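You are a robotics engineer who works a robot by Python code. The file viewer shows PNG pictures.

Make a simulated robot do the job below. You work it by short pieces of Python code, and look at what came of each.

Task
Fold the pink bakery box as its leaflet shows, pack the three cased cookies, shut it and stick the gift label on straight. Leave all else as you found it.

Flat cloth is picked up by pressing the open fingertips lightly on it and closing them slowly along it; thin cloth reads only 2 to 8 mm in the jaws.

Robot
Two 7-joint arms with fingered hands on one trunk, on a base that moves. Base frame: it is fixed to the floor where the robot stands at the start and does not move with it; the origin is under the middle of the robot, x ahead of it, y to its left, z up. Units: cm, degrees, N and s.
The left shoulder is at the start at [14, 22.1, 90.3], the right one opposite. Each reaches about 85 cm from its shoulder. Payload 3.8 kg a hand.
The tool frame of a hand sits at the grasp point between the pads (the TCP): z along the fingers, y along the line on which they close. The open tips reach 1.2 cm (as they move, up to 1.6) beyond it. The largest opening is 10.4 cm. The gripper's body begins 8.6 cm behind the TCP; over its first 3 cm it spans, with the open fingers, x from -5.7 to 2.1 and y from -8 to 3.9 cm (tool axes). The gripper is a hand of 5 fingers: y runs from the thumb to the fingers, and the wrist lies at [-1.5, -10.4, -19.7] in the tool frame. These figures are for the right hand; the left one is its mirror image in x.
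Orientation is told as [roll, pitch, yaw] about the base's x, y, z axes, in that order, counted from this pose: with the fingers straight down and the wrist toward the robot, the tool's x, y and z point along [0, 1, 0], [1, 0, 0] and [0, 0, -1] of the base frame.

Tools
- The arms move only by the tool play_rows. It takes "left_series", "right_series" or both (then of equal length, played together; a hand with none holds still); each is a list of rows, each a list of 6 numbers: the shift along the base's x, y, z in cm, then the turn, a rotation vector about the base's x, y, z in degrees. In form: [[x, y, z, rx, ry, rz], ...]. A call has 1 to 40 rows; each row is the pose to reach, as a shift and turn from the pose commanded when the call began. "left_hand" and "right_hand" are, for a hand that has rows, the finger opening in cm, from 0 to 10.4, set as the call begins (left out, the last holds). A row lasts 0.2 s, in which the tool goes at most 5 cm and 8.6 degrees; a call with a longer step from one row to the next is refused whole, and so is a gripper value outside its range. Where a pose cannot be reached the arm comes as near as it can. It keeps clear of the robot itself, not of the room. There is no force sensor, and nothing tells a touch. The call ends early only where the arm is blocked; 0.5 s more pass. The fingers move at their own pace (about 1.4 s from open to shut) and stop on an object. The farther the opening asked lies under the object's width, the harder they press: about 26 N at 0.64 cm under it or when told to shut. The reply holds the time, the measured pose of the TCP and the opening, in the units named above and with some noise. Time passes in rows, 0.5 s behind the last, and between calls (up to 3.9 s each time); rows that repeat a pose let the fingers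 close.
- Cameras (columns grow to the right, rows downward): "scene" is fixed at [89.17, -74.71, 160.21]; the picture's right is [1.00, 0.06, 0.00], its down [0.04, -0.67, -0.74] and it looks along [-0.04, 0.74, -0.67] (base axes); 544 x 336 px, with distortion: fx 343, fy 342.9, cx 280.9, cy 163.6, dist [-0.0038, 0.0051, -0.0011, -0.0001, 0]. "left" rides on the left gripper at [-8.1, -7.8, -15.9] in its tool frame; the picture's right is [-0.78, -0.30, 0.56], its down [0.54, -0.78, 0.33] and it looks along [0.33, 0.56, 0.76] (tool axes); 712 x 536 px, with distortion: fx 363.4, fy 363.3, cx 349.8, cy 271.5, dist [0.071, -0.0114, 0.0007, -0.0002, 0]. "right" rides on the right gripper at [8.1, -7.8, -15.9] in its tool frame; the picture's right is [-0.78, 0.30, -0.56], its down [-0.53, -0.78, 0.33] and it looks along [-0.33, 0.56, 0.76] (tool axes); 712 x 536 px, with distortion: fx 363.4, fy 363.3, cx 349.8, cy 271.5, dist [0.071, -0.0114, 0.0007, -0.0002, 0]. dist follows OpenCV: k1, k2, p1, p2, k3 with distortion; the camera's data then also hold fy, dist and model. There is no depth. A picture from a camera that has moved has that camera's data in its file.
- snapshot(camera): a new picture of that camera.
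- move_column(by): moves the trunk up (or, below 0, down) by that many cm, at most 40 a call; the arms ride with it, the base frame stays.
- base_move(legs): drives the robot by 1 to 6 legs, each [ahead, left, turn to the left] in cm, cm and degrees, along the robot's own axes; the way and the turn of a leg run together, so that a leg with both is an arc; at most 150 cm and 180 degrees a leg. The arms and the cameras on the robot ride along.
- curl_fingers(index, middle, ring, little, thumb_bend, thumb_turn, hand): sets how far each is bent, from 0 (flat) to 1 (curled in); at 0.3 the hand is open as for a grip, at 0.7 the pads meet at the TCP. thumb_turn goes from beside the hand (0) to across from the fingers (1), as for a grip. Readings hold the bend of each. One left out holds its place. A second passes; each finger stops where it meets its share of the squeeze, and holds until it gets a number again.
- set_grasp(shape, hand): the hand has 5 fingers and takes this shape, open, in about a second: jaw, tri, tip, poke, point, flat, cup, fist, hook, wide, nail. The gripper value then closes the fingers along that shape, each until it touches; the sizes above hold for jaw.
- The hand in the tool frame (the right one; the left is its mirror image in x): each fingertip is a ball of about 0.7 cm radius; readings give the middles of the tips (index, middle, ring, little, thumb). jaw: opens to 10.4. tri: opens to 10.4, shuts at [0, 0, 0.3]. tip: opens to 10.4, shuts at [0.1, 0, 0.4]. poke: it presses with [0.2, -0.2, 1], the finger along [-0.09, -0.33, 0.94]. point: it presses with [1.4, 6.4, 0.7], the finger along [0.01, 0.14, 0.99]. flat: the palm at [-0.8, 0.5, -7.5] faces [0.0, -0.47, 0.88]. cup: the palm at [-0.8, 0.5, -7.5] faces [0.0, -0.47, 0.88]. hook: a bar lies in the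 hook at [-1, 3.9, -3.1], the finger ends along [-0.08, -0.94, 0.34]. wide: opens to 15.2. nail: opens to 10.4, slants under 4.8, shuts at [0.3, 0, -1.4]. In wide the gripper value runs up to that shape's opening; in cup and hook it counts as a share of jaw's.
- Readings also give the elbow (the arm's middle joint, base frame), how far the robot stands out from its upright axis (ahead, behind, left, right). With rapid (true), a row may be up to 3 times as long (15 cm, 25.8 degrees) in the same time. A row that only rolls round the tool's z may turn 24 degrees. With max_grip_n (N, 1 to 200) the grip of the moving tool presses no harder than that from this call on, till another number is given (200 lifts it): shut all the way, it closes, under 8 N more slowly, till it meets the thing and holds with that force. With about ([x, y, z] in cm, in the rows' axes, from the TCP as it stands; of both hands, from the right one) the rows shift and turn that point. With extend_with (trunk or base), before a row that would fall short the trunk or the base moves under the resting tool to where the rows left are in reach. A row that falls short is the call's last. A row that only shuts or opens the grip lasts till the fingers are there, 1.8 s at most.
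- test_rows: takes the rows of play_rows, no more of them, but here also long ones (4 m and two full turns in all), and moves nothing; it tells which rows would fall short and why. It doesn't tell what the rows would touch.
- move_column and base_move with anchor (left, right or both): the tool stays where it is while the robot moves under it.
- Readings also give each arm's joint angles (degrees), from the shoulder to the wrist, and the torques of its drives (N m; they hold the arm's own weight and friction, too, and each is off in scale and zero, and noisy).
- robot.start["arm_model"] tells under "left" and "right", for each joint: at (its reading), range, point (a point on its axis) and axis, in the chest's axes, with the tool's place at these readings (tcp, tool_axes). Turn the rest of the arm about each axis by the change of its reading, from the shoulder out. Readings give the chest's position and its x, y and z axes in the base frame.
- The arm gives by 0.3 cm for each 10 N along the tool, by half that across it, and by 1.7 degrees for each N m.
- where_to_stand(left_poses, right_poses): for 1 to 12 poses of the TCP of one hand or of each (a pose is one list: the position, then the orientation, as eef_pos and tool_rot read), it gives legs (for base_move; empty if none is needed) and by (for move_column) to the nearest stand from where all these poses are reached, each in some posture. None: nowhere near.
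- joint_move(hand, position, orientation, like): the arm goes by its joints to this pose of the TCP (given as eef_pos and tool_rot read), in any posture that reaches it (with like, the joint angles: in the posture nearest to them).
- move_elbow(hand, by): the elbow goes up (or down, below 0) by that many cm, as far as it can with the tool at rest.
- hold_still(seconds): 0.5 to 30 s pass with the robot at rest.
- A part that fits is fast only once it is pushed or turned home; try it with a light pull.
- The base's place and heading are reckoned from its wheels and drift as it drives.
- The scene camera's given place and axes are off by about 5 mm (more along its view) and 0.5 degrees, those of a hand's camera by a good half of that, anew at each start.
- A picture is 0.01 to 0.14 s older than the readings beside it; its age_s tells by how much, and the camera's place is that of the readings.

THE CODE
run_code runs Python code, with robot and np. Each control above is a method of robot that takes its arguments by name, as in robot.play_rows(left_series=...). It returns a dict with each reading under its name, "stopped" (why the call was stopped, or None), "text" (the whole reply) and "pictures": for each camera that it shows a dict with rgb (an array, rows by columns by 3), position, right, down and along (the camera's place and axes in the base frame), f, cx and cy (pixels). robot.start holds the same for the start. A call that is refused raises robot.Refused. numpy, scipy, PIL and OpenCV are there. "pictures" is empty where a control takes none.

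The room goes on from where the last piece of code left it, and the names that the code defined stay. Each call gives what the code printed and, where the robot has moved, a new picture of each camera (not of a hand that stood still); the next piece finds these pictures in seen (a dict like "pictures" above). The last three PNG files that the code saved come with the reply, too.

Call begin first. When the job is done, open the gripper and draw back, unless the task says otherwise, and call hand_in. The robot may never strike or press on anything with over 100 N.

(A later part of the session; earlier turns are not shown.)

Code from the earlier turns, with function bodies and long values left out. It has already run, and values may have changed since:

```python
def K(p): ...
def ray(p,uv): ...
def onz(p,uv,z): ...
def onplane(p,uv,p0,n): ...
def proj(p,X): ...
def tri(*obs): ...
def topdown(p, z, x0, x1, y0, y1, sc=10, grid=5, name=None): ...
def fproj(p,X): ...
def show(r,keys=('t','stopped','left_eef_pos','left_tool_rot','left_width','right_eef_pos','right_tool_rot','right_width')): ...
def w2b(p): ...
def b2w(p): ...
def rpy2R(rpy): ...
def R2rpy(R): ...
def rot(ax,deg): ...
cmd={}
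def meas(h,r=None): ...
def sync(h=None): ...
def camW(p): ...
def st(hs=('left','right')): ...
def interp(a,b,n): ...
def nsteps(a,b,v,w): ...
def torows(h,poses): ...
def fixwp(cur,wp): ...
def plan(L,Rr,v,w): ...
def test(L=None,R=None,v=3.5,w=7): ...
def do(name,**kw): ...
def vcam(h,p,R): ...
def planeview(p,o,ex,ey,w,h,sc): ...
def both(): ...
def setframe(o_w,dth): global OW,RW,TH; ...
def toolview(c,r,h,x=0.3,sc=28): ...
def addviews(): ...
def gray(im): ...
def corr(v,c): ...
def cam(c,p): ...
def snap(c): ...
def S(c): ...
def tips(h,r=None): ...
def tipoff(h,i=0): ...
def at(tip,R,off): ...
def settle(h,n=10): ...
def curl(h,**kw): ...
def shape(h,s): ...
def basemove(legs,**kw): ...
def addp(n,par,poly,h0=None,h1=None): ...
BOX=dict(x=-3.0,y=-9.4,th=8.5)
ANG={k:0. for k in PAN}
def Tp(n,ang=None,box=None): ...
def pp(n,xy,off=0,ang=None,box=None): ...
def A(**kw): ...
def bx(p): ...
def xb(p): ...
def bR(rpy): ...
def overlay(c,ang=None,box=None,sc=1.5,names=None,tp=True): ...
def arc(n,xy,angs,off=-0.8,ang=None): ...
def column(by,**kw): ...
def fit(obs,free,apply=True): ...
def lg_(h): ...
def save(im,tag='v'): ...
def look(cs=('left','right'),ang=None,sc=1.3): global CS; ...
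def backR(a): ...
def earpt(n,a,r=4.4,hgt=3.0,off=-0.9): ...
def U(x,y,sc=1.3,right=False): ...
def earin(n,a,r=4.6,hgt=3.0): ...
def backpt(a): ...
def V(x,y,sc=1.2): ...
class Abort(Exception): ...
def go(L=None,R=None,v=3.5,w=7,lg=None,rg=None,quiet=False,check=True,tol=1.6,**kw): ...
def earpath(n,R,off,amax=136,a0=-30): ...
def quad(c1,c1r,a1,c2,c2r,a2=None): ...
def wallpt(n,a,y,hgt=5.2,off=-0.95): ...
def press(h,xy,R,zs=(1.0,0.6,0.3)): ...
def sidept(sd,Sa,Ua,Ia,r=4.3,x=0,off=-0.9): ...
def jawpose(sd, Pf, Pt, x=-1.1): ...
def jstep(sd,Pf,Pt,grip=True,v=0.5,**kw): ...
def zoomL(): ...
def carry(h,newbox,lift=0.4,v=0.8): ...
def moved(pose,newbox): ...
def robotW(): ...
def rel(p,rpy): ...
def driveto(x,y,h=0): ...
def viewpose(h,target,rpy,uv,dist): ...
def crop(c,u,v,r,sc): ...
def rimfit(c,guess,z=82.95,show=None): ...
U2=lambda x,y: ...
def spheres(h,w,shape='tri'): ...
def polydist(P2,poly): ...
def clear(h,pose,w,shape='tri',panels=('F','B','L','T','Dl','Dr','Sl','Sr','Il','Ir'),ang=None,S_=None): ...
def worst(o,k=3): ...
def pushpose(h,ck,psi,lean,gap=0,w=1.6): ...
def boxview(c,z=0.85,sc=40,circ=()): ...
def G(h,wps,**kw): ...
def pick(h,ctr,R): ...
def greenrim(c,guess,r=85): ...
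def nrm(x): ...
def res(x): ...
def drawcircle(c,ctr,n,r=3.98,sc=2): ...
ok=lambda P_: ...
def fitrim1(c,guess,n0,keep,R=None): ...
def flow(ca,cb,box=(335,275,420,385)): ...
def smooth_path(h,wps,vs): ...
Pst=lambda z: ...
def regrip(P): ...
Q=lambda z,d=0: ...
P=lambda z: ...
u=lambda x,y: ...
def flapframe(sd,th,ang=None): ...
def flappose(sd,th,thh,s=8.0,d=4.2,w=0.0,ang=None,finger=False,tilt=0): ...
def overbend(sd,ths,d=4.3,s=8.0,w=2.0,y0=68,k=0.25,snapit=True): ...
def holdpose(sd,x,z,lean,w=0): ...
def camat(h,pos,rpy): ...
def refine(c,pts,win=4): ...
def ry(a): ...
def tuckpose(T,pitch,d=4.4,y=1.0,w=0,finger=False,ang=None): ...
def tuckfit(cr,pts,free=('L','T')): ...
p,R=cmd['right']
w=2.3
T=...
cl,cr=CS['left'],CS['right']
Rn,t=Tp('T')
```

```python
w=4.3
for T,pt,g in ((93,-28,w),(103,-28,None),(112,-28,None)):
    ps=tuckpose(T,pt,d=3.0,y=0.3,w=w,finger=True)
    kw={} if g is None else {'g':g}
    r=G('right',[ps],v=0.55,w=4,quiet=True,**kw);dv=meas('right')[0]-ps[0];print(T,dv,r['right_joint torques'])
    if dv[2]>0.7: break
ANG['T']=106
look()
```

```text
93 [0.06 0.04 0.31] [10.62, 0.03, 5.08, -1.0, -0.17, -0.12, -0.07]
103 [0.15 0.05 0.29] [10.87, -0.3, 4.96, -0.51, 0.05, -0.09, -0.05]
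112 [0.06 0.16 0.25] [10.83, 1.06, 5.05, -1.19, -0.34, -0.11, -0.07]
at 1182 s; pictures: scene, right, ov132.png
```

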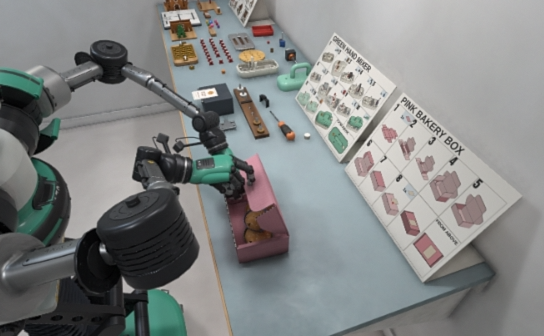

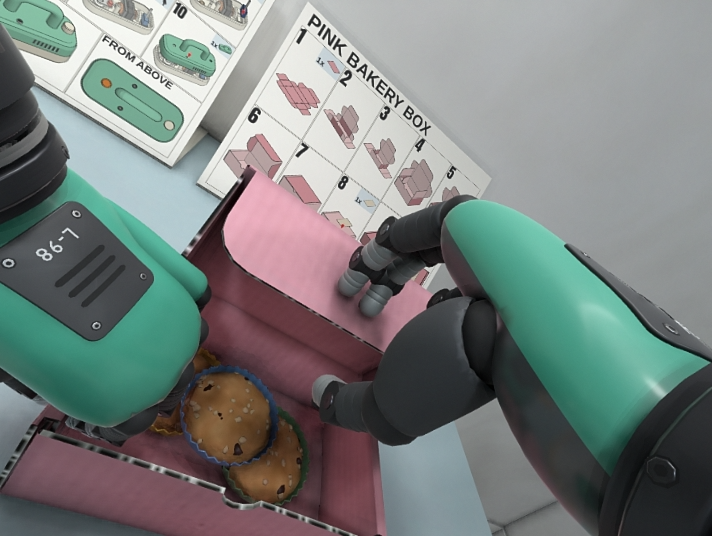

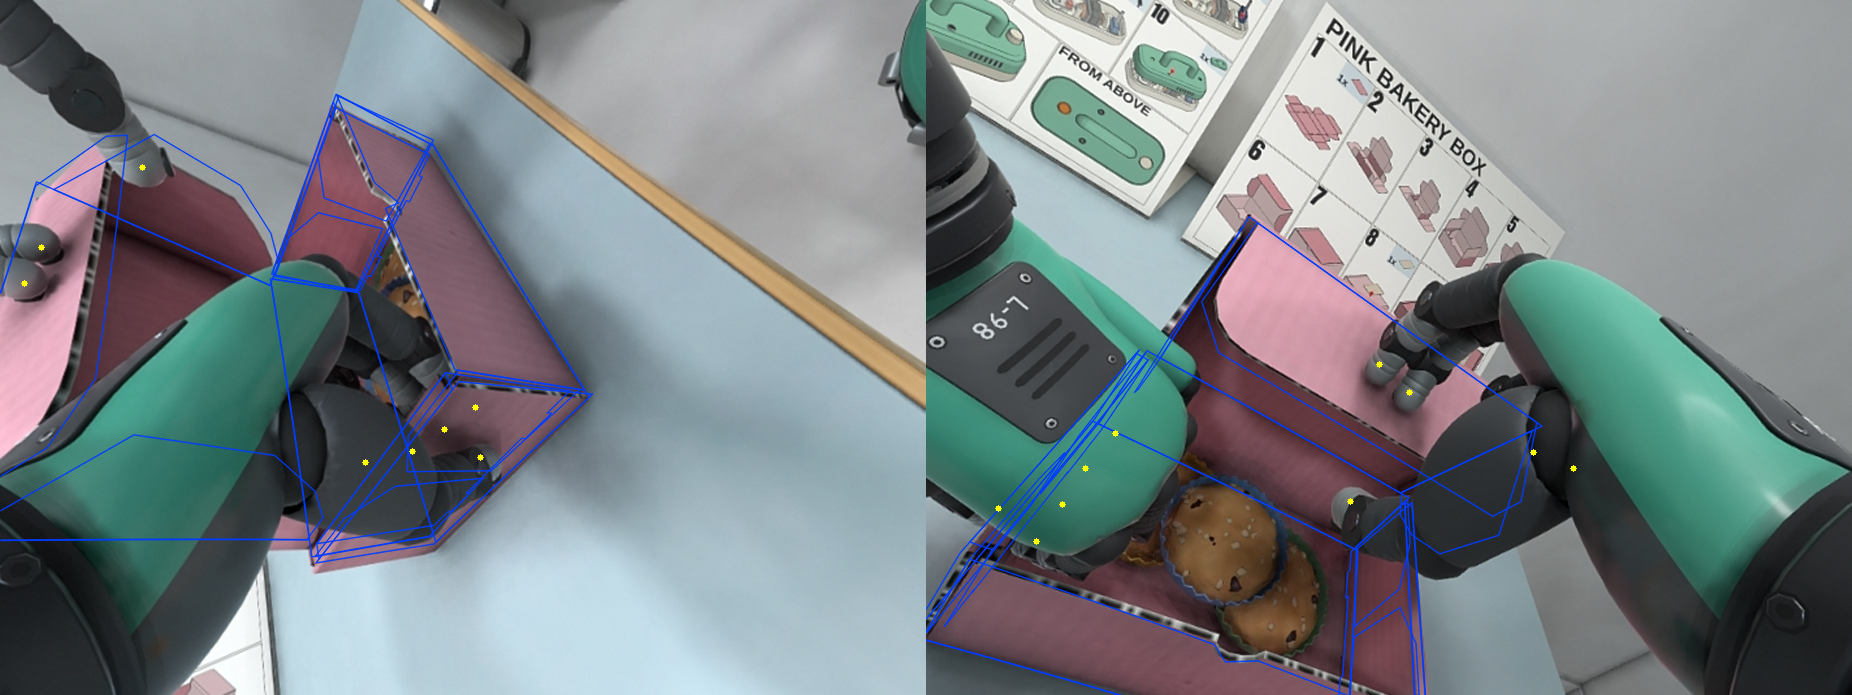

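```python
for T,pt in ((119,-28),(125,-28)):
    ps=tuckpose(T,pt,d=3.0,y=0.3,w=w,finger=True)
    r=G('right',[ps],v=0.5,w=4,quiet=True);dv=meas('right')[0]-ps[0];print(T,dv,r['right_joint torques'])
    if dv[2]>0.7: break
c1,c1r=snap('left'),snap('right');a1=A(T=110)
G('right',[tuckpose(T,-28,d=3.0,y=0.3,w=w,finger=True) for T in (105,85)],v=0.6,w=4,quiet=True)
p,R=cmd['right']
G('right',[(p+[-0.7,0,3],R),(p+[-3,-5,7],bR([0,-15,0])),(p+[-4,-17,5],bR([0,0,20]))],v=1.5,w=5,quiet=True)
ANG.update(L=8,T=74)
cl,cr=snap('left'),snap('right')
quad(c1,c1r,a1,cl,cr,A())
```

```text
119 [-0.03 -0.06  0.3 ] [10.78, 0.24, 4.84, -1.13, -0.23, -0.22, -0.05]
125 [0.03 0.09 0.37] [11.17, 0.48, 4.9, -1.3, -0.06, -0.32, -0.08]
at 1189 s; pictures: scene, right, v133.png
```

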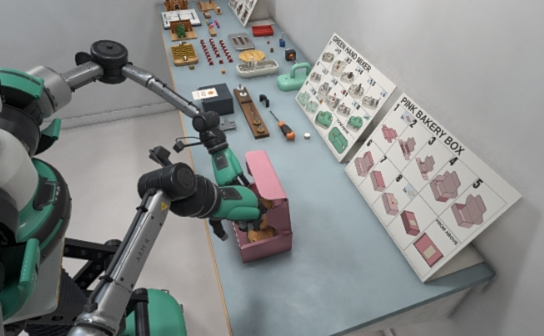

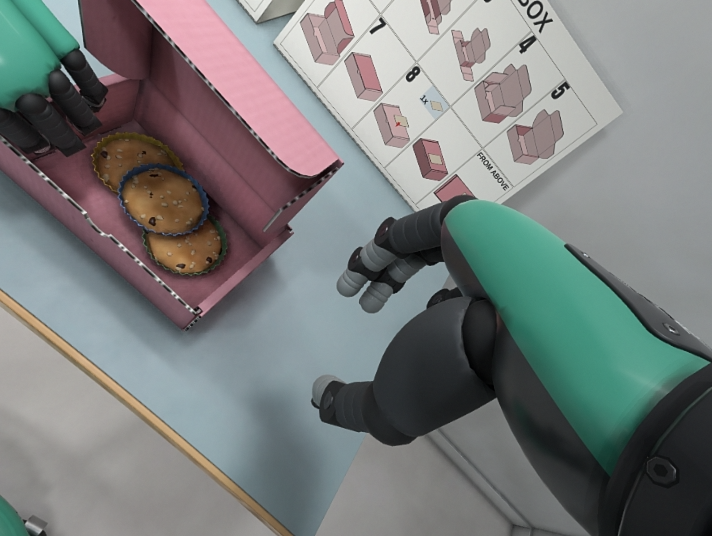

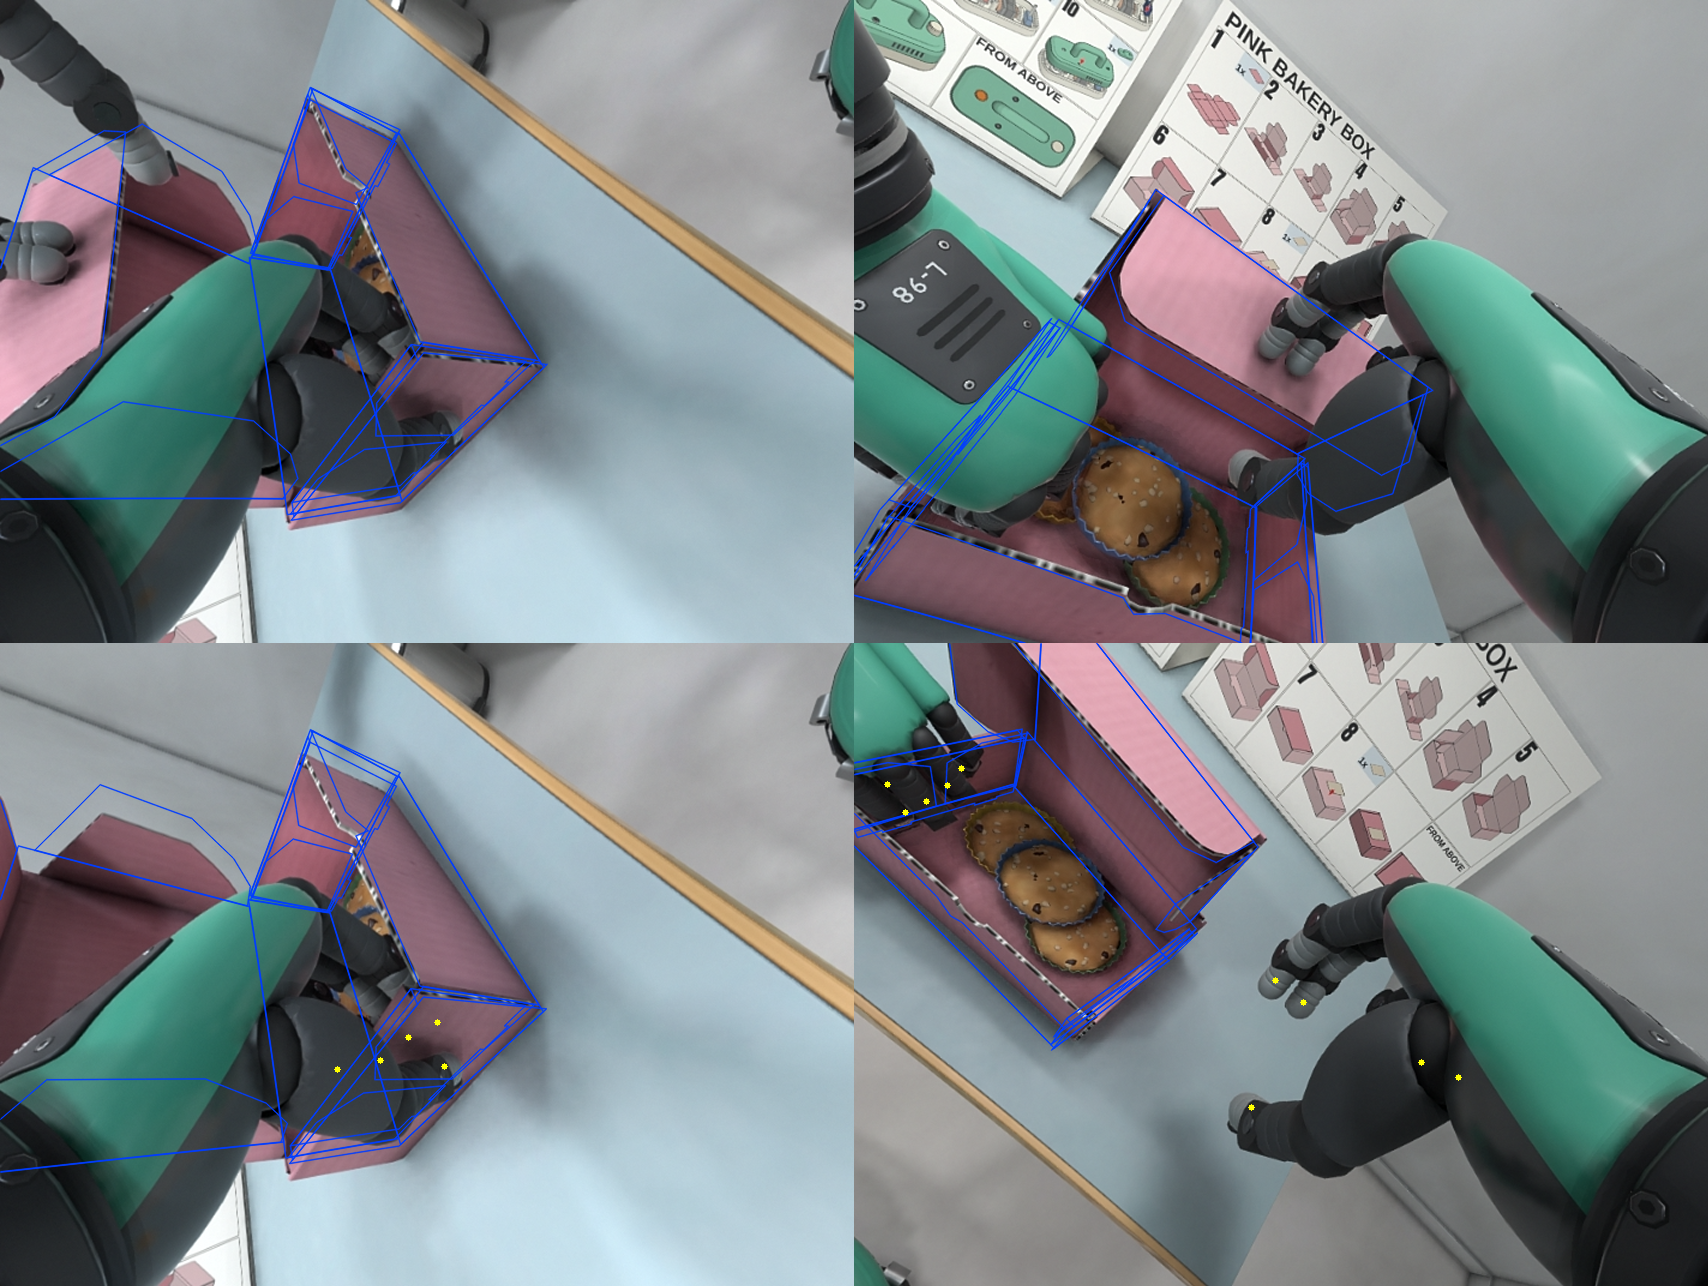

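```python
G('left',[cmd['left']],g=3.0,quiet=True);do('hold_still',seconds=0.7)
p,R=cmd['left'];ax=-R[:,2]
G('left',[(p+ax*5+[-0.3,0,0],R),(p+ax*9+[-2.0,0,0],R)],v=1.3,quiet=True)
G('left',[(np.array([-11,28,99.]),rpy2R([0,0,-35]))],quiet=True)
G('right',[(np.array([-9,-12,98.]),rpy2R([0,0,35]))],quiet=True)
look()
```

```text
at 1197 s; pictures: scene, right, left, ov134.png
```

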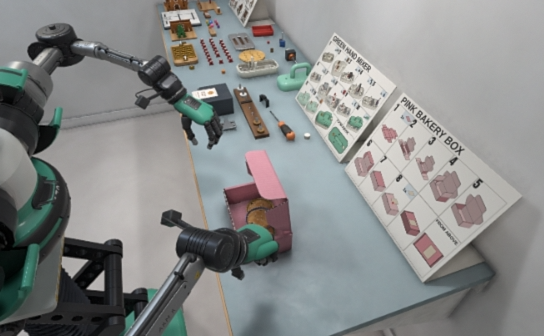

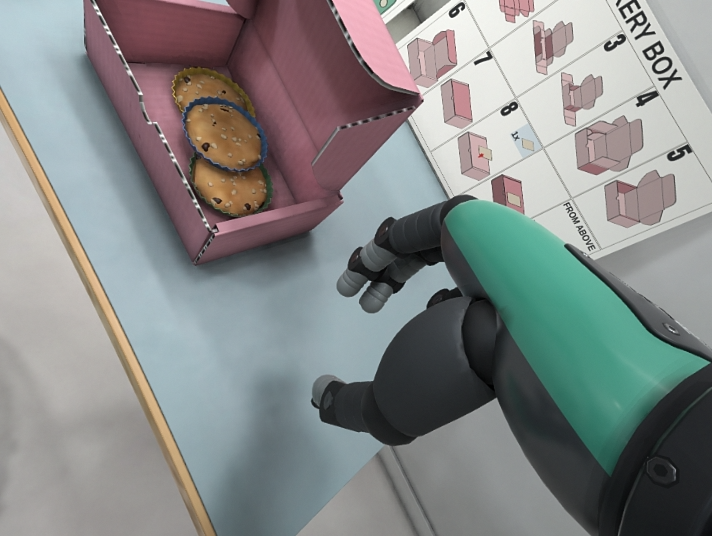

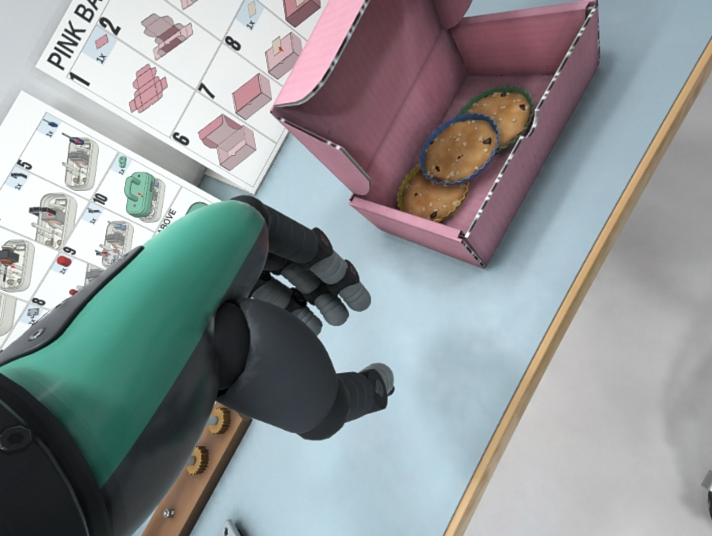

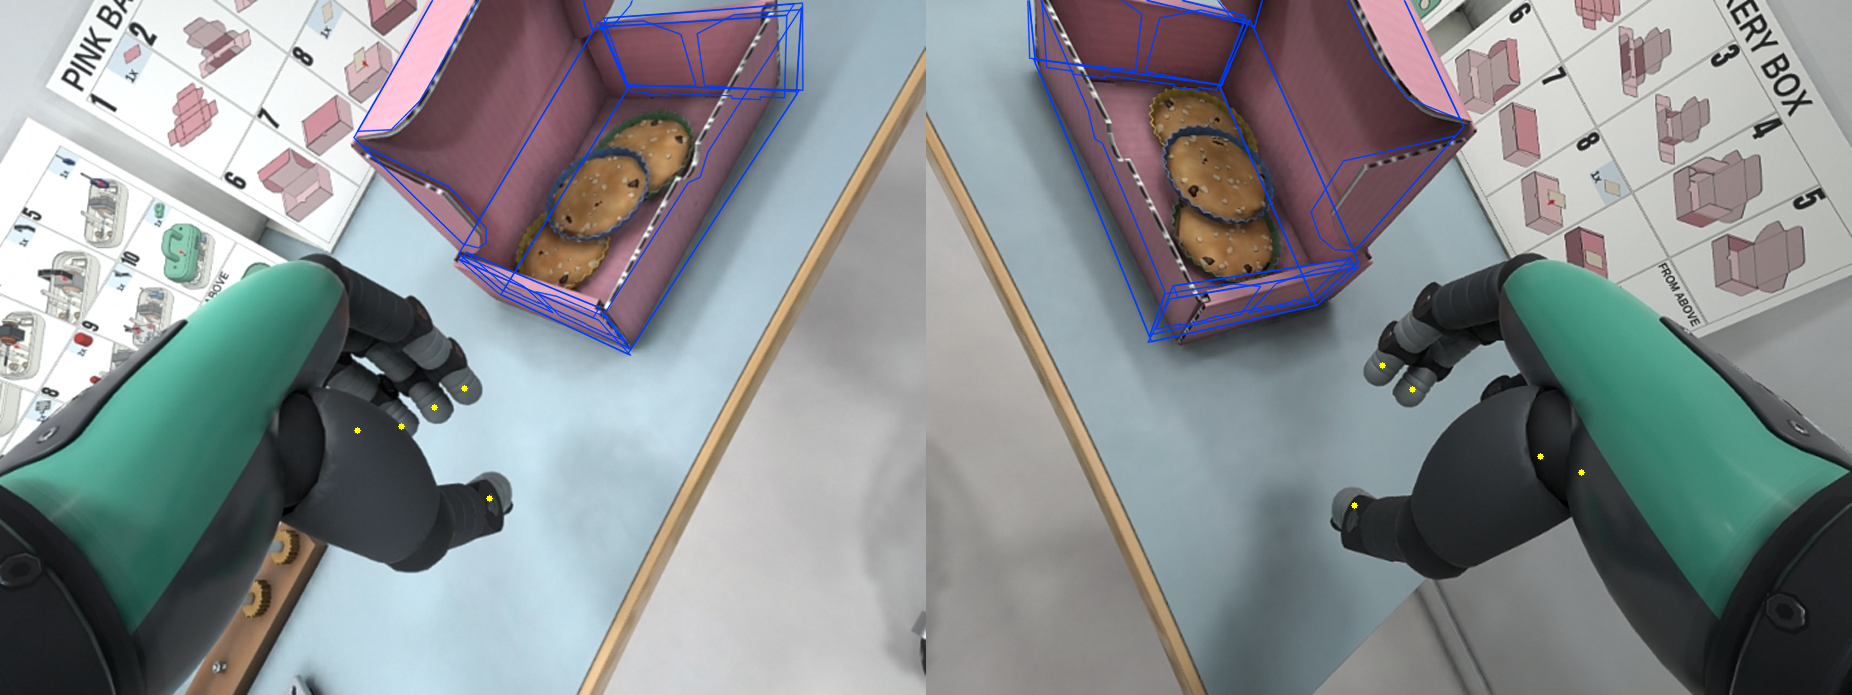

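```python
cl,cr=CS['left'],CS['right']
G('left',[camat('left',bx([-13,9.6,33]),[0,0,8])],quiet=True)
c3=snap('left')
OB=[(cl,'base',(-6.4,10.3),(485,268)),(cl,'base',(-6.4,-10.3),(599,62)),(cl,'Sl',(6.5,16.7),(349,201)),(cl,'Sl',(-6.5,16.7),(457,239)),(cl,'L',(25.25,9.1),(271,110)),(cl,'Dl',(22.6,14.75),(340,148)),(cl,'F',(-12.85,9.9),(466,235)),(cl,'F',(-12.85,-9.9),(593,4)),
    (cr,'base',(-6.4,-10.3),(196,265)),(cr,'Sr',(6.5,-16.7),(344,199)),(cr,'L',(25.25,-9.1),(423,98)),(cr,'Dr',(22.6,-14.75),(340,127)),(cr,'Dr',(18.3,-14.75),(312,166)),(cr,'F',(-12.85,-9.9),(212,230)),(cr,'T',(31.1,-7.0),(362,58)),(cl,'T',(31.1,7.0),(332,66))]
fit(OB,['x','y','th','L','T','Dl','Dr','F'])
save(np.hstack([overlay(cl,None,sc=1.3),overlay(cr,None,sc=1.3)]))
save(overlay(c3,None,sc=2));print(xb(c3['position']))
```

```text
{'x': -2.1, 'y': 8.0, 'th': -1.5, 'L': 8.9, 'T': 75.3, 'Dl': 84.6, 'Dr': 93.2, 'F': 86.8} res [-1. -4. -1. -1.  0. -2.  5. -3. -0. -3.  1.  1. -2. -3.  2. -5.  0. -0.  0.  1.  2. -2. -1.  1.  1. -1.  0. -1. -4. -6. -4.  7.]
[-13.13  10.98  32.61]
at 1198 s; pictures: scene, left, v135.png, v136.png
```

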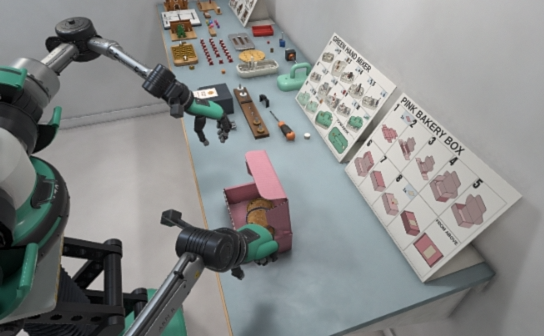

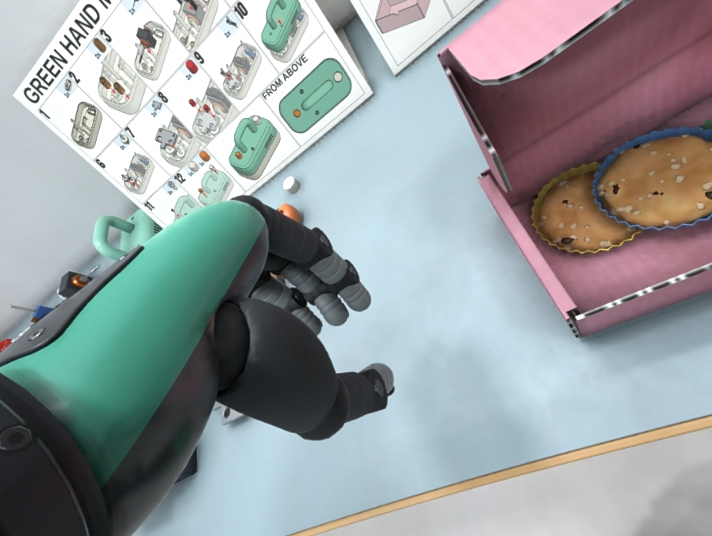

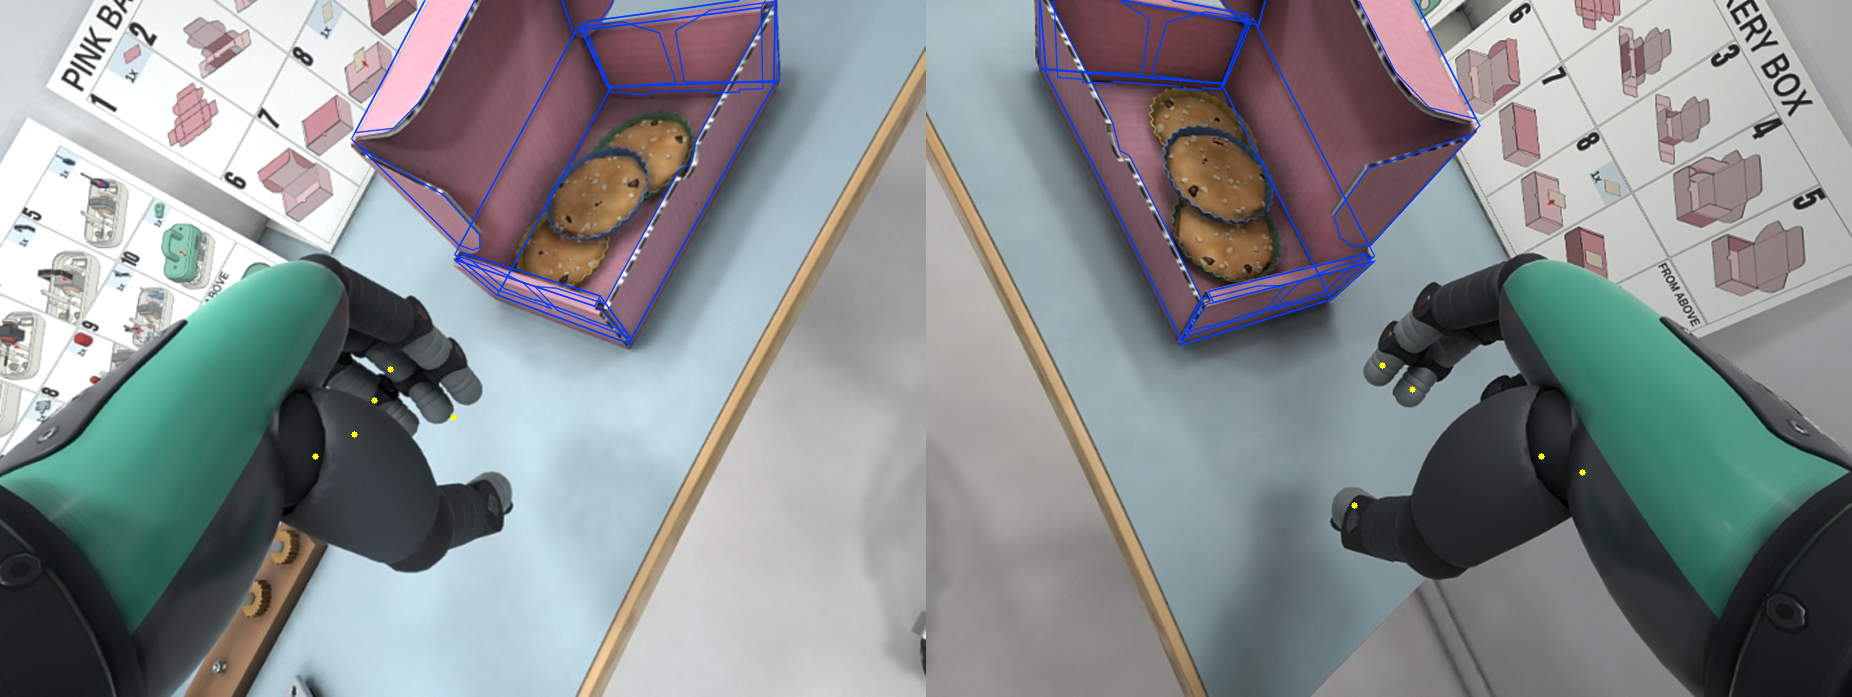

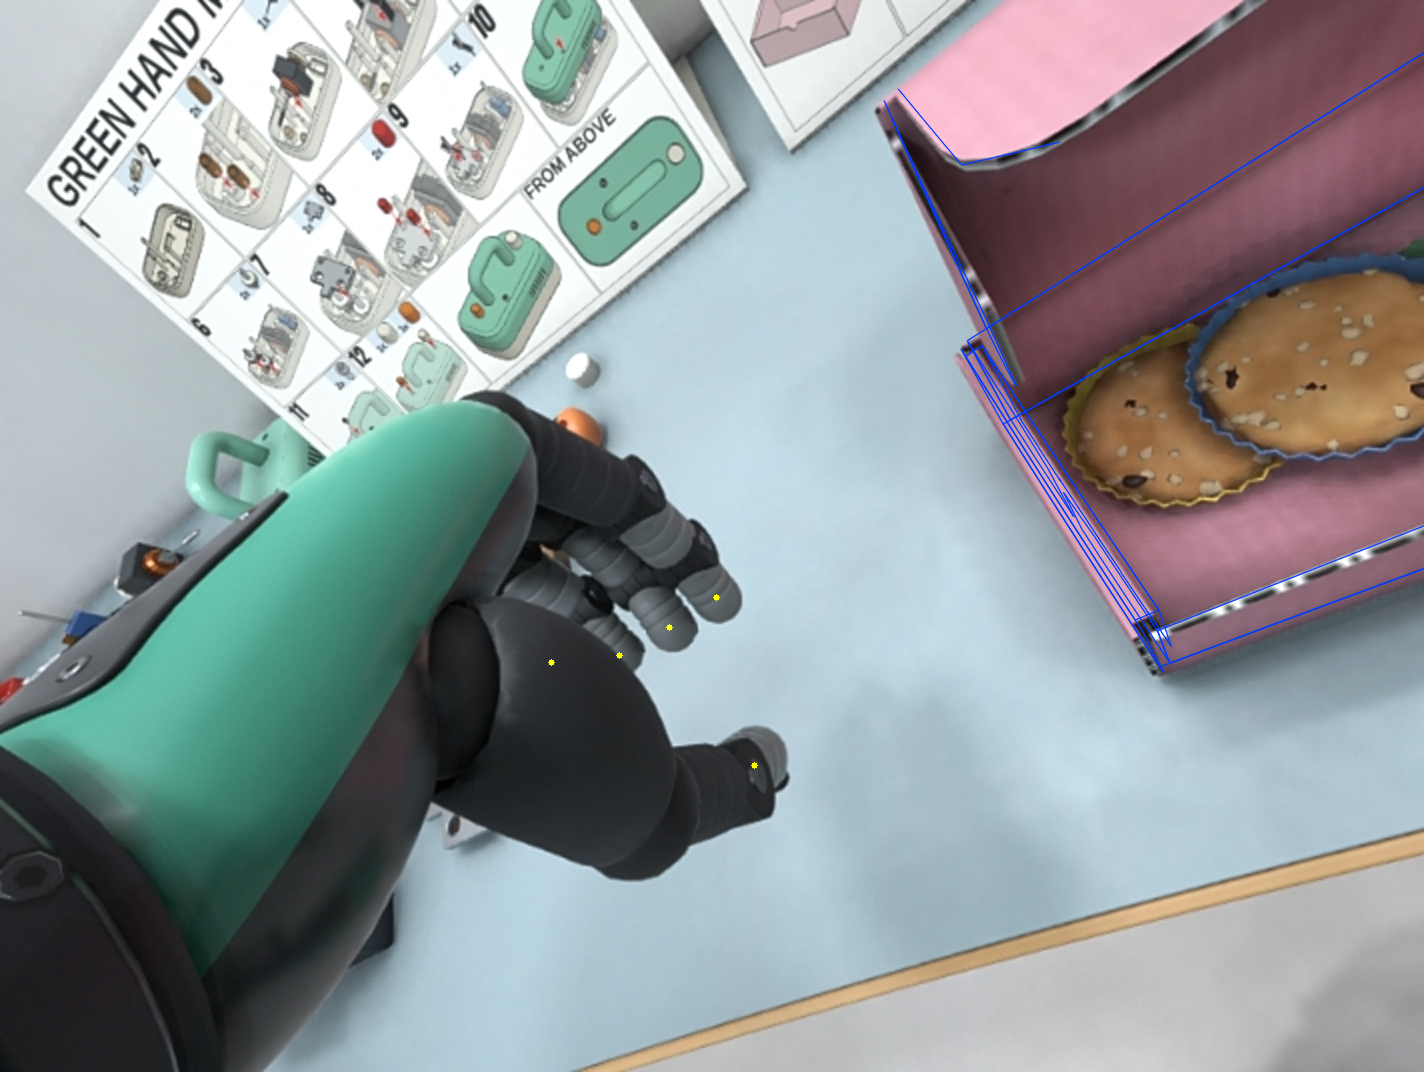

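```python
ANG['Dl']=89
def cornerpose(L,T,a=3.6,d=3.5,y=0.0,extra=0.0,ang=None):
    an=A(L=L,T=T);an.update(ang or {})
    F=pp('L',(25.25-a,y),-0.8,an);Th=pp('T',(25.25+d,y),-0.95,an)
    v=xb(F)-xb(Th);sep=np.hypot(v[0],v[2]);pt=np.degrees(np.arctan2(-v[2],v[0]));w=sep-1.5+extra
    R=bR([0,pt,0])
    return ((F+Th)/2-R@np.array([0,-0.04,0.34]),R),w,pt
for L,T in ((9,75),(25,88),(45,96),(60,106),(68,107),(75,102)):
    ps,w,pt=cornerpose(L,T);an=A(L=L,T=T)
    print(L,T,xb(ps[0]),round(w,2),round(pt,1),'tip',xb(pp('T',(31.1,0),0,an)),worst(clear('right',ps,w,'jaw',ang=an),3))
p0,w0,_=cornerpose(9,75)
G('right',[(np.array([-8,-10,108.]),rpy2R([0,15,10]))],quiet=True)
shape('right','jaw')
pre=(p0[0]-p0[1][:,2]*4.5,p0[1])
test(R=[(pre[0]+[-4,-4,4],bR([0,35,0])),pre,p0]+[cornerpose(L,T)[0] for L,T in ((25,88),(45,96),(60,106),(75,102))])
pl=viewpose('left',bx([-2,6,9]),[0,-12,-50],(520,215),30);print(xb(pl[0]),xb(vcam('left',*pl)['position']),worst(clear('left',pl,3,'jaw')))
test(L=[pl]);
```

```text
9 75 [ 4.56 -0.   18.07] 5.2 48.0 tip [-0.43 -0.   19.79] [('L', (-0.1, 0)), ('T', (-0.0, 48)), ('Dr', (4.4, 36))]
25 88 [ 1.42  0.   16.66] 4.83 25.6 tip [-3.5   0.   16.04] [('L', (-0.1, 0)), ('T', (-0.0, 48)), ('Dr', (4.4, 36))]
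45 96 [-1.63  0.   14.04] 4.55 1.7 tip [-5.57 -0.   11.41] [('L', (-0.0, 12)), ('T', (-0.0, 48)), ('Dr', (4.4, 36))]
60 106 [-3.06  0.   11.45] 4.17 -18.3 tip [-5.47  0.    7.7 ] [('T', (-0.1, 48)), ('L', (-0.0, 12)), ('F', (3.1, 48))]
68 107 [-3.63 -0.   10.04] 4.13 -26.8 tip [-5.41 -0.    5.99] [('T', (-0.1, 48)), ('L', (-0.0, 0)), ('F', (1.4, 48))]
75 102 [-4.11 -0.    8.82] 4.33 -31.3 tip [-5.76 -0.    4.55] [('L', (-0.0, 0)), ('T', (-0.0, 48)), ('F', (0.2, 48))]
right [0.3, 0.3, 0.3, 0.3, 0.3, 0.97] [[0.63, 5.84, 0.31], [-1.08, 5.93, 0.37], [-2.82, 5.94, 0.04], [-4.29, 5.68, -1.99], [-0.04, -6.03, 0.17]]
right hand would fall short: row 7, 8, 9 (row 7: the arm is stretched; short by 3.5 cm and 7.0 degrees; another posture of the arm reaches the last pose; with extend_with the robot looks for a place from which the rows are in reach)
right fingertips at the last pose, as now bent (base frame): [[80.8, -17.3, 93.9], [81.5, -18.8, 93.9], [81.9, -20.5, 94.2], [81.3, -22.3, 95.7], [71.5, -21.3, 87.9]]
[ 0.55 19.91 17.52] [-12.76  22.74  31.45] [('T', (7.5, 5)), ('Dl', (7.6, 3)), ('L', (7.8, 5))]
every row is in reach
left fingertips at the last pose, as now bent (base frame): [[75.4, -0.9, 99.9], [76.1, 0.5, 100.0], [76.9, 2.1, 100.3], [77.6, 3.4, 101.5], [71.8, 1.8, 99.0]]
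at 1202 s; pictures: scene, right
```

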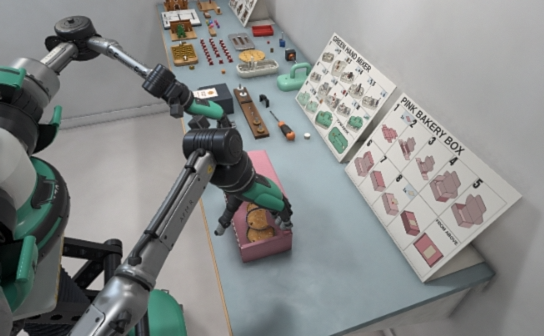

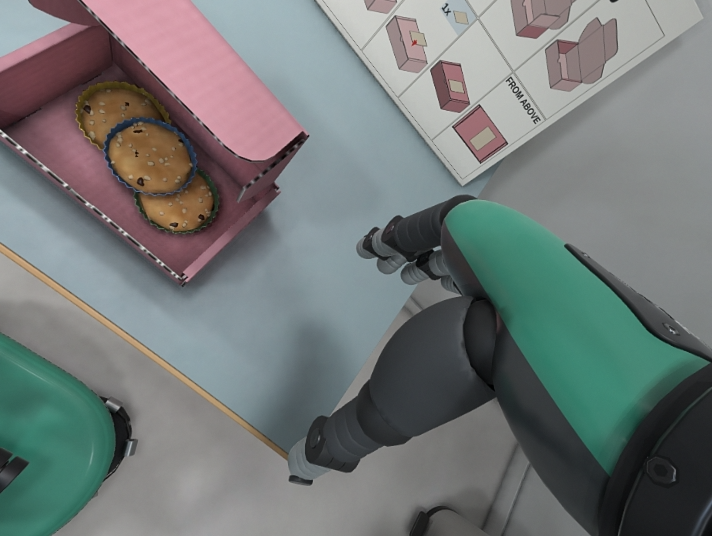

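```python
aa,dd=3.2,3.7
CP=lambda L,T,**k:cornerpose(L,T,a=aa,d=dd,**k)
p0,w0,pt0=CP(9,75);print(w0,pt0)
pre1=(p0[0]+[-3,-3,10],bR([0,25,0]));pre=(p0[0]+[0,0,3.0],bR([0,pt0-6,0]))
for ps in (pre,p0): print(worst(clear('right',ps,8,'jaw'),3))
for f in (0.25,0.5,0.75): 
    ps=(pre1[0]*(1-f)+pre[0]*f,bR([0,25*(1-f)+(pt0-6)*f,0]));print(worst(clear('right',ps,8,'jaw'),2))
test(R=[pre1,pre,p0]+[CP(L,T)[0] for L,T in ((25,88),(45,96),(60,106),(75,102))])
pl=viewpose('left',bx([-2,5,9]),[0,-28,-62],(530,235),33);print(xb(pl[0]),xb(vcam('left',*pl)['position']),worst(clear('left',pl,3,'jaw')))
test(L=[pl]);
```

```text
5.042097519522366 44.87624210610151
[('L', (1.6, 12)), ('T', (1.8, 12)), ('Dr', (5.2, 36))]
[('L', (0.9, 0)), ('T', (0.9, 48)), ('Dr', (4.9, 36))]
[('L', (4.3, 0)), ('T', (4.3, 0))]
[('L', (2.6, 0)), ('T', (2.6, 0))]
[('L', (1.4, 0)), ('T', (1.4, 0))]
every row is in reach
right fingertips at the last pose, as now bent (base frame): [[80.4, -17.4, 94.3], [81.1, -19.0, 94.3], [81.4, -20.7, 94.6], [80.8, -22.5, 96.0], [71.5, -21.3, 87.4]]
[ 1.68 21.18 17.87] [-12.44  29.69  28.25] [('Dl', (9.2, 0)), ('T', (9.3, 3)), ('L', (9.4, 3))]
every row is in reach
left fingertips at the last pose, as now bent (base frame): [[75.5, 0.5, 100.8], [76.5, 1.7, 100.9], [77.5, 3.1, 101.2], [78.3, 4.4, 102.4], [72.9, 3.5, 98.8]]
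at 1202 s; pictures: scene
```

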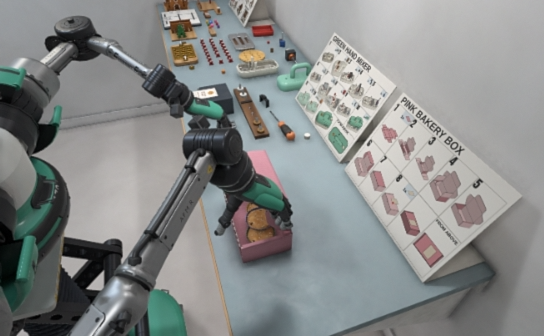

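```python
st()
print(BOX, ANG)
print(p0[0], R2rpy(p0[1]), w0, pt0)
print(pre1[0], pre[0], pl[0], R2rpy(pl[1]))
```

```text
left p [-7.8  27.64 99.34] rpy [0.  0.  2.9] w 2.92 | dev [-0.07  0.08 -0.09] [-0.   0.   0.2] q [ 114   66 -105  129   61  -72   71]
right p [ -7.89  -9.9  107.98] rpy [-0.3 15.2 10. ] w 10.38 | dev [ 0.11  0.1  -0.02] [-0.3  0.1  0.1] q [ 126   58 -103  113   94  -80   44]
t 1202.4 stopped None
{'x': -2.111009239971846, 'y': 7.994422858861537, 'th': -1.4824029637905758} {'base': 0.0, 'F': 86.76032469991642, 'B': 87, 'L': 8.909206225572492, 'T': 75.29965064352453, 'eFl': 90, 'eBl': 90, 'Dl': 89, 'Sl': 90, 'Ul': 90, 'Il': 90, 'eFr': 90, 'eBr': 90, 'Dr': 93.22268334995437, 'Sr': 90, 'Ur': 90, 'Ir': 90}
[  2.31   7.88 100.62] [ 0.   44.88 -1.48] 5.042097519522366 44.87624210610151
[ -0.69   4.88 110.62] [  2.31   7.88 103.62] [  0.11  29.12 100.2 ] [  0. -28. -62.]
at 1202 s; pictures: none, as the robot has not moved
```

```python
G('left',[pl])
G('right',[pre1,pre],g=8)
look()
print(worst(clear('right',p0,8,'jaw'),5))
```

```text
left p [  0.03  29.24 100.1 ] rpy [ -0.2 -27.9 -61.8] w 2.92 | dev [-0.08  0.11 -0.1 ] [0.  0.2 0.1] q [ 92  71 -92  96 146 -40 -68]
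t 1205.0 stopped None
right p [  2.35   7.72 103.58] rpy [ 0.2 38.9 -1.3] w 7.96 | dev [ 0.03 -0.16 -0.04] [0.2 0.  0.1] q [ 110    2 -101   40  108  -94   39]
t 1207.3 stopped None
[('L', (0.9, 0)), ('T', (0.9, 48)), ('Dr', (4.9, 36)), ('B', (7.4, 0)), ('Dl', (7.9, 0))]
at 1207 s; pictures: scene, right, left, ov137.png
```

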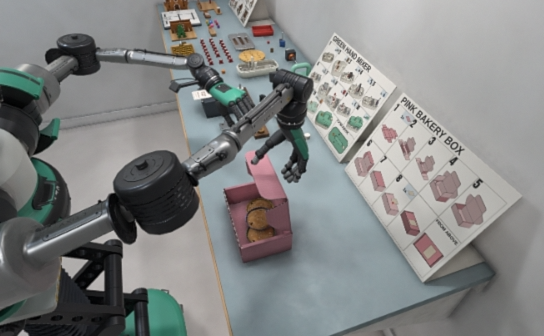

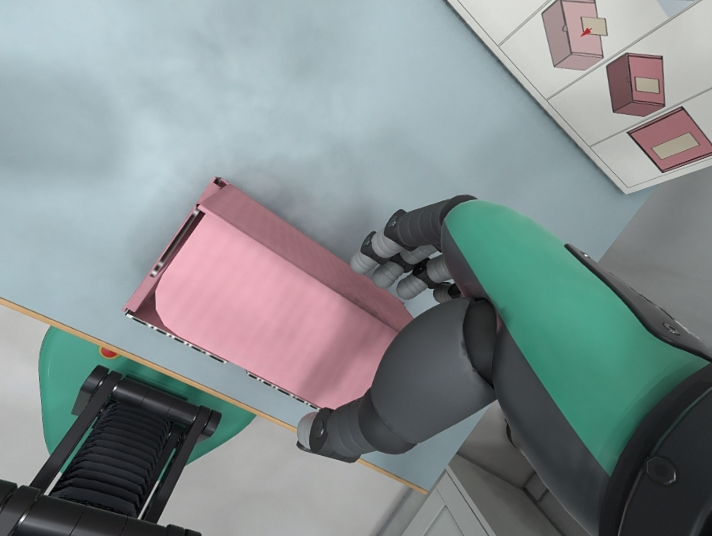

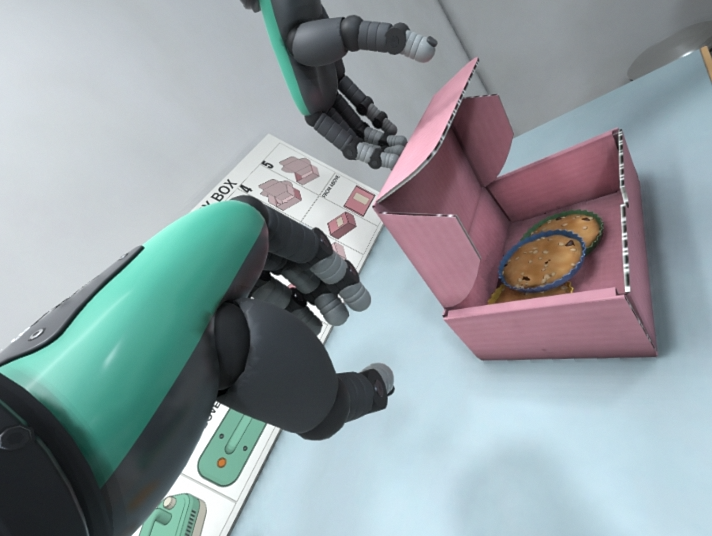

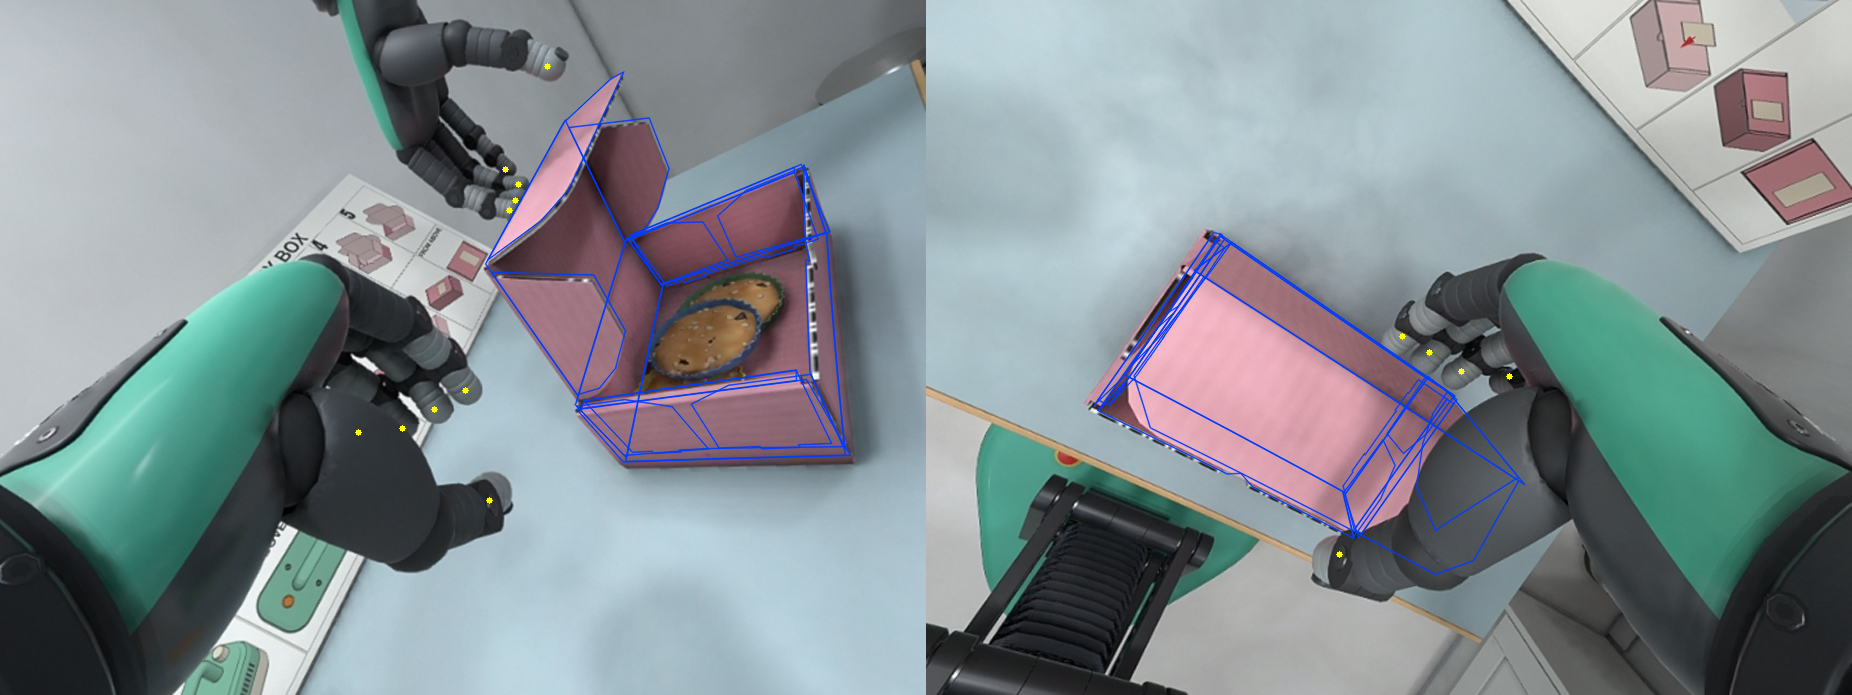

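```python
G('right',[p0],g=8,v=4)
G('right',[p0],g=5.3)
look()
```

```text
right p [  2.4    7.86 100.4 ] rpy [ 0.1 44.8 -1.4] w 7.96 | dev [ 0.09 -0.02 -0.22] [ 0.1 -0.1  0. ] q [ 103   -8 -101   19  108  -99   29]
t 1208.2 stopped None
right p [  2.41   7.83 100.49] rpy [-0.  44.9 -1.5] w 5.32 | dev [ 0.09 -0.05 -0.13] [ 0.  0. -0.] q [ 103   -8 -101   19  108  -99   30]
t 1209.5 stopped None
at 1210 s; pictures: scene, right, ov138.png
```

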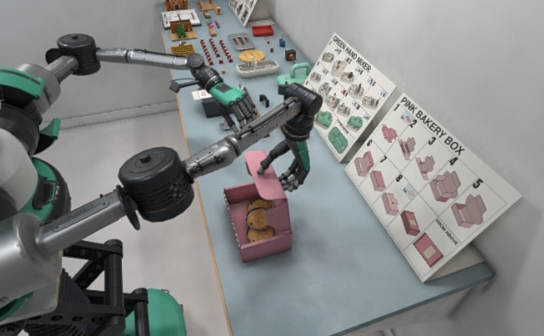

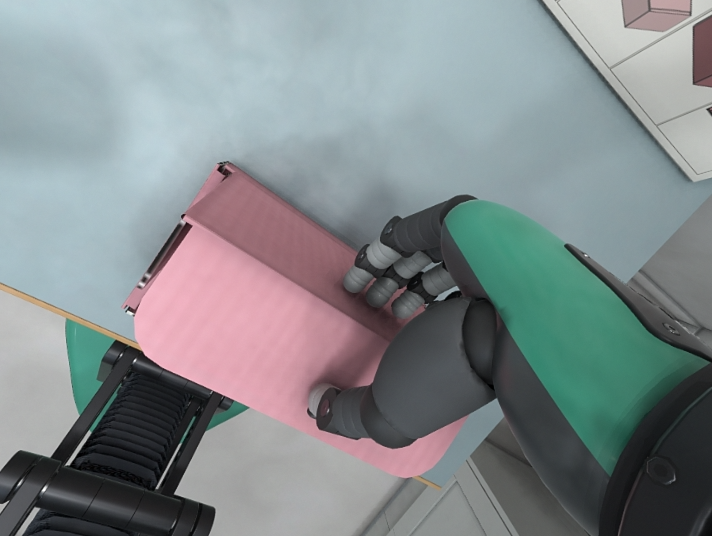

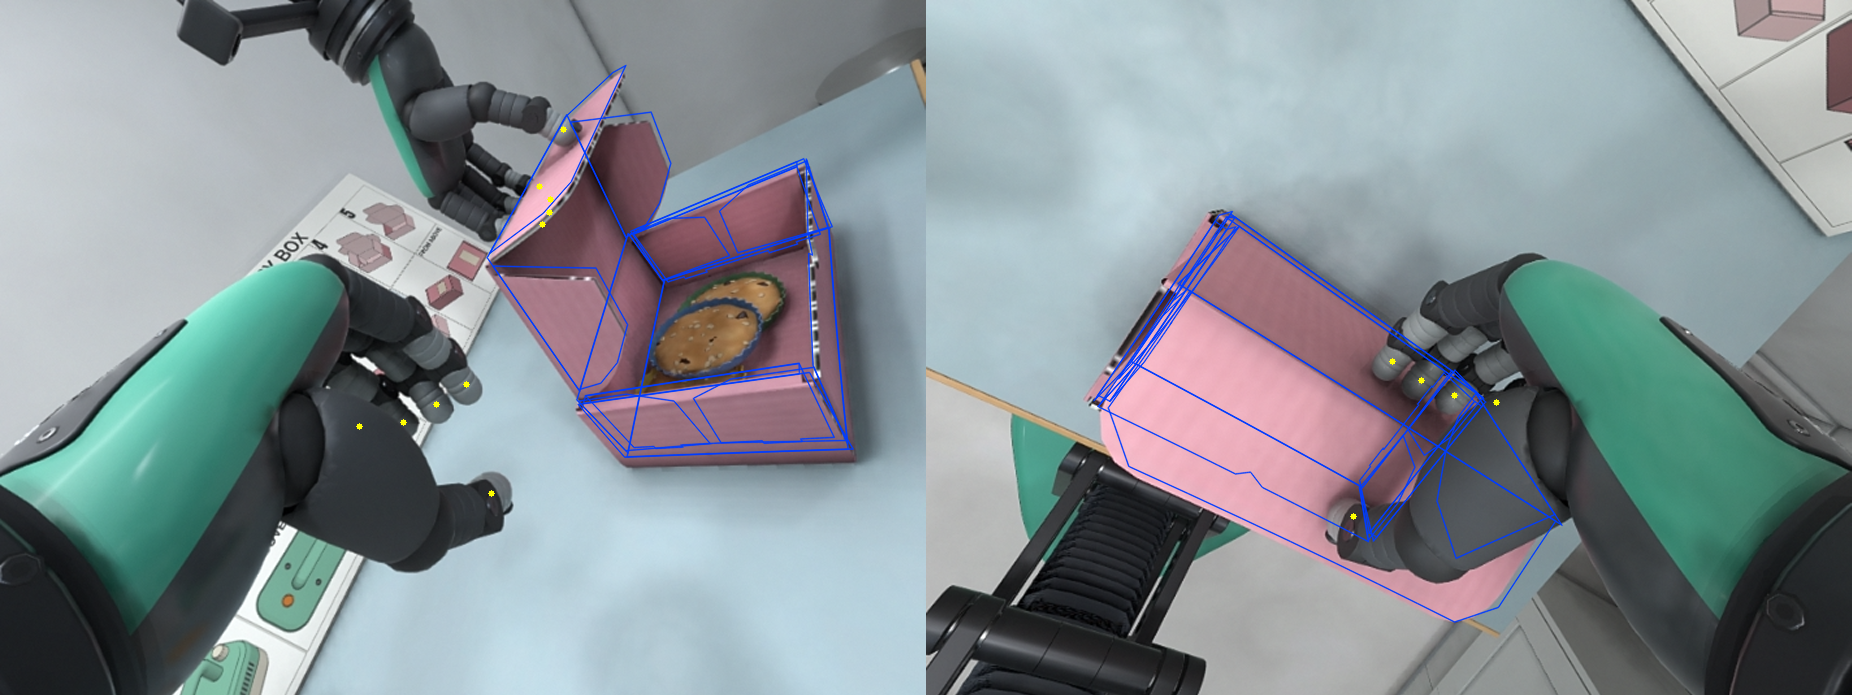

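```python
def lidpath(L0,T0,L1,T1,n=4):
    return [CP(L0+(L1-L0)*k/n,T0+(T1-T0)*k/n)[0] for k in range(1,n+1)]
w=CP(25,88)[1];print(w)
G('right',lidpath(9,75,25,88),g=w,v=4,w=12)
look(ang=A(L=25,T=88))
```

```text
4.68373372414729
right p [-1.02  7.96 99.04] rpy [ 0.  21.8 -1.5] w 3.99 | dev [-0.14 -0.   -0.11] [ 0.  0. -0.] q [ 112   19 -104   82   92  -77   64]
t 1210.9 stopped None
at 1211 s; pictures: scene, right, ov139.png
```

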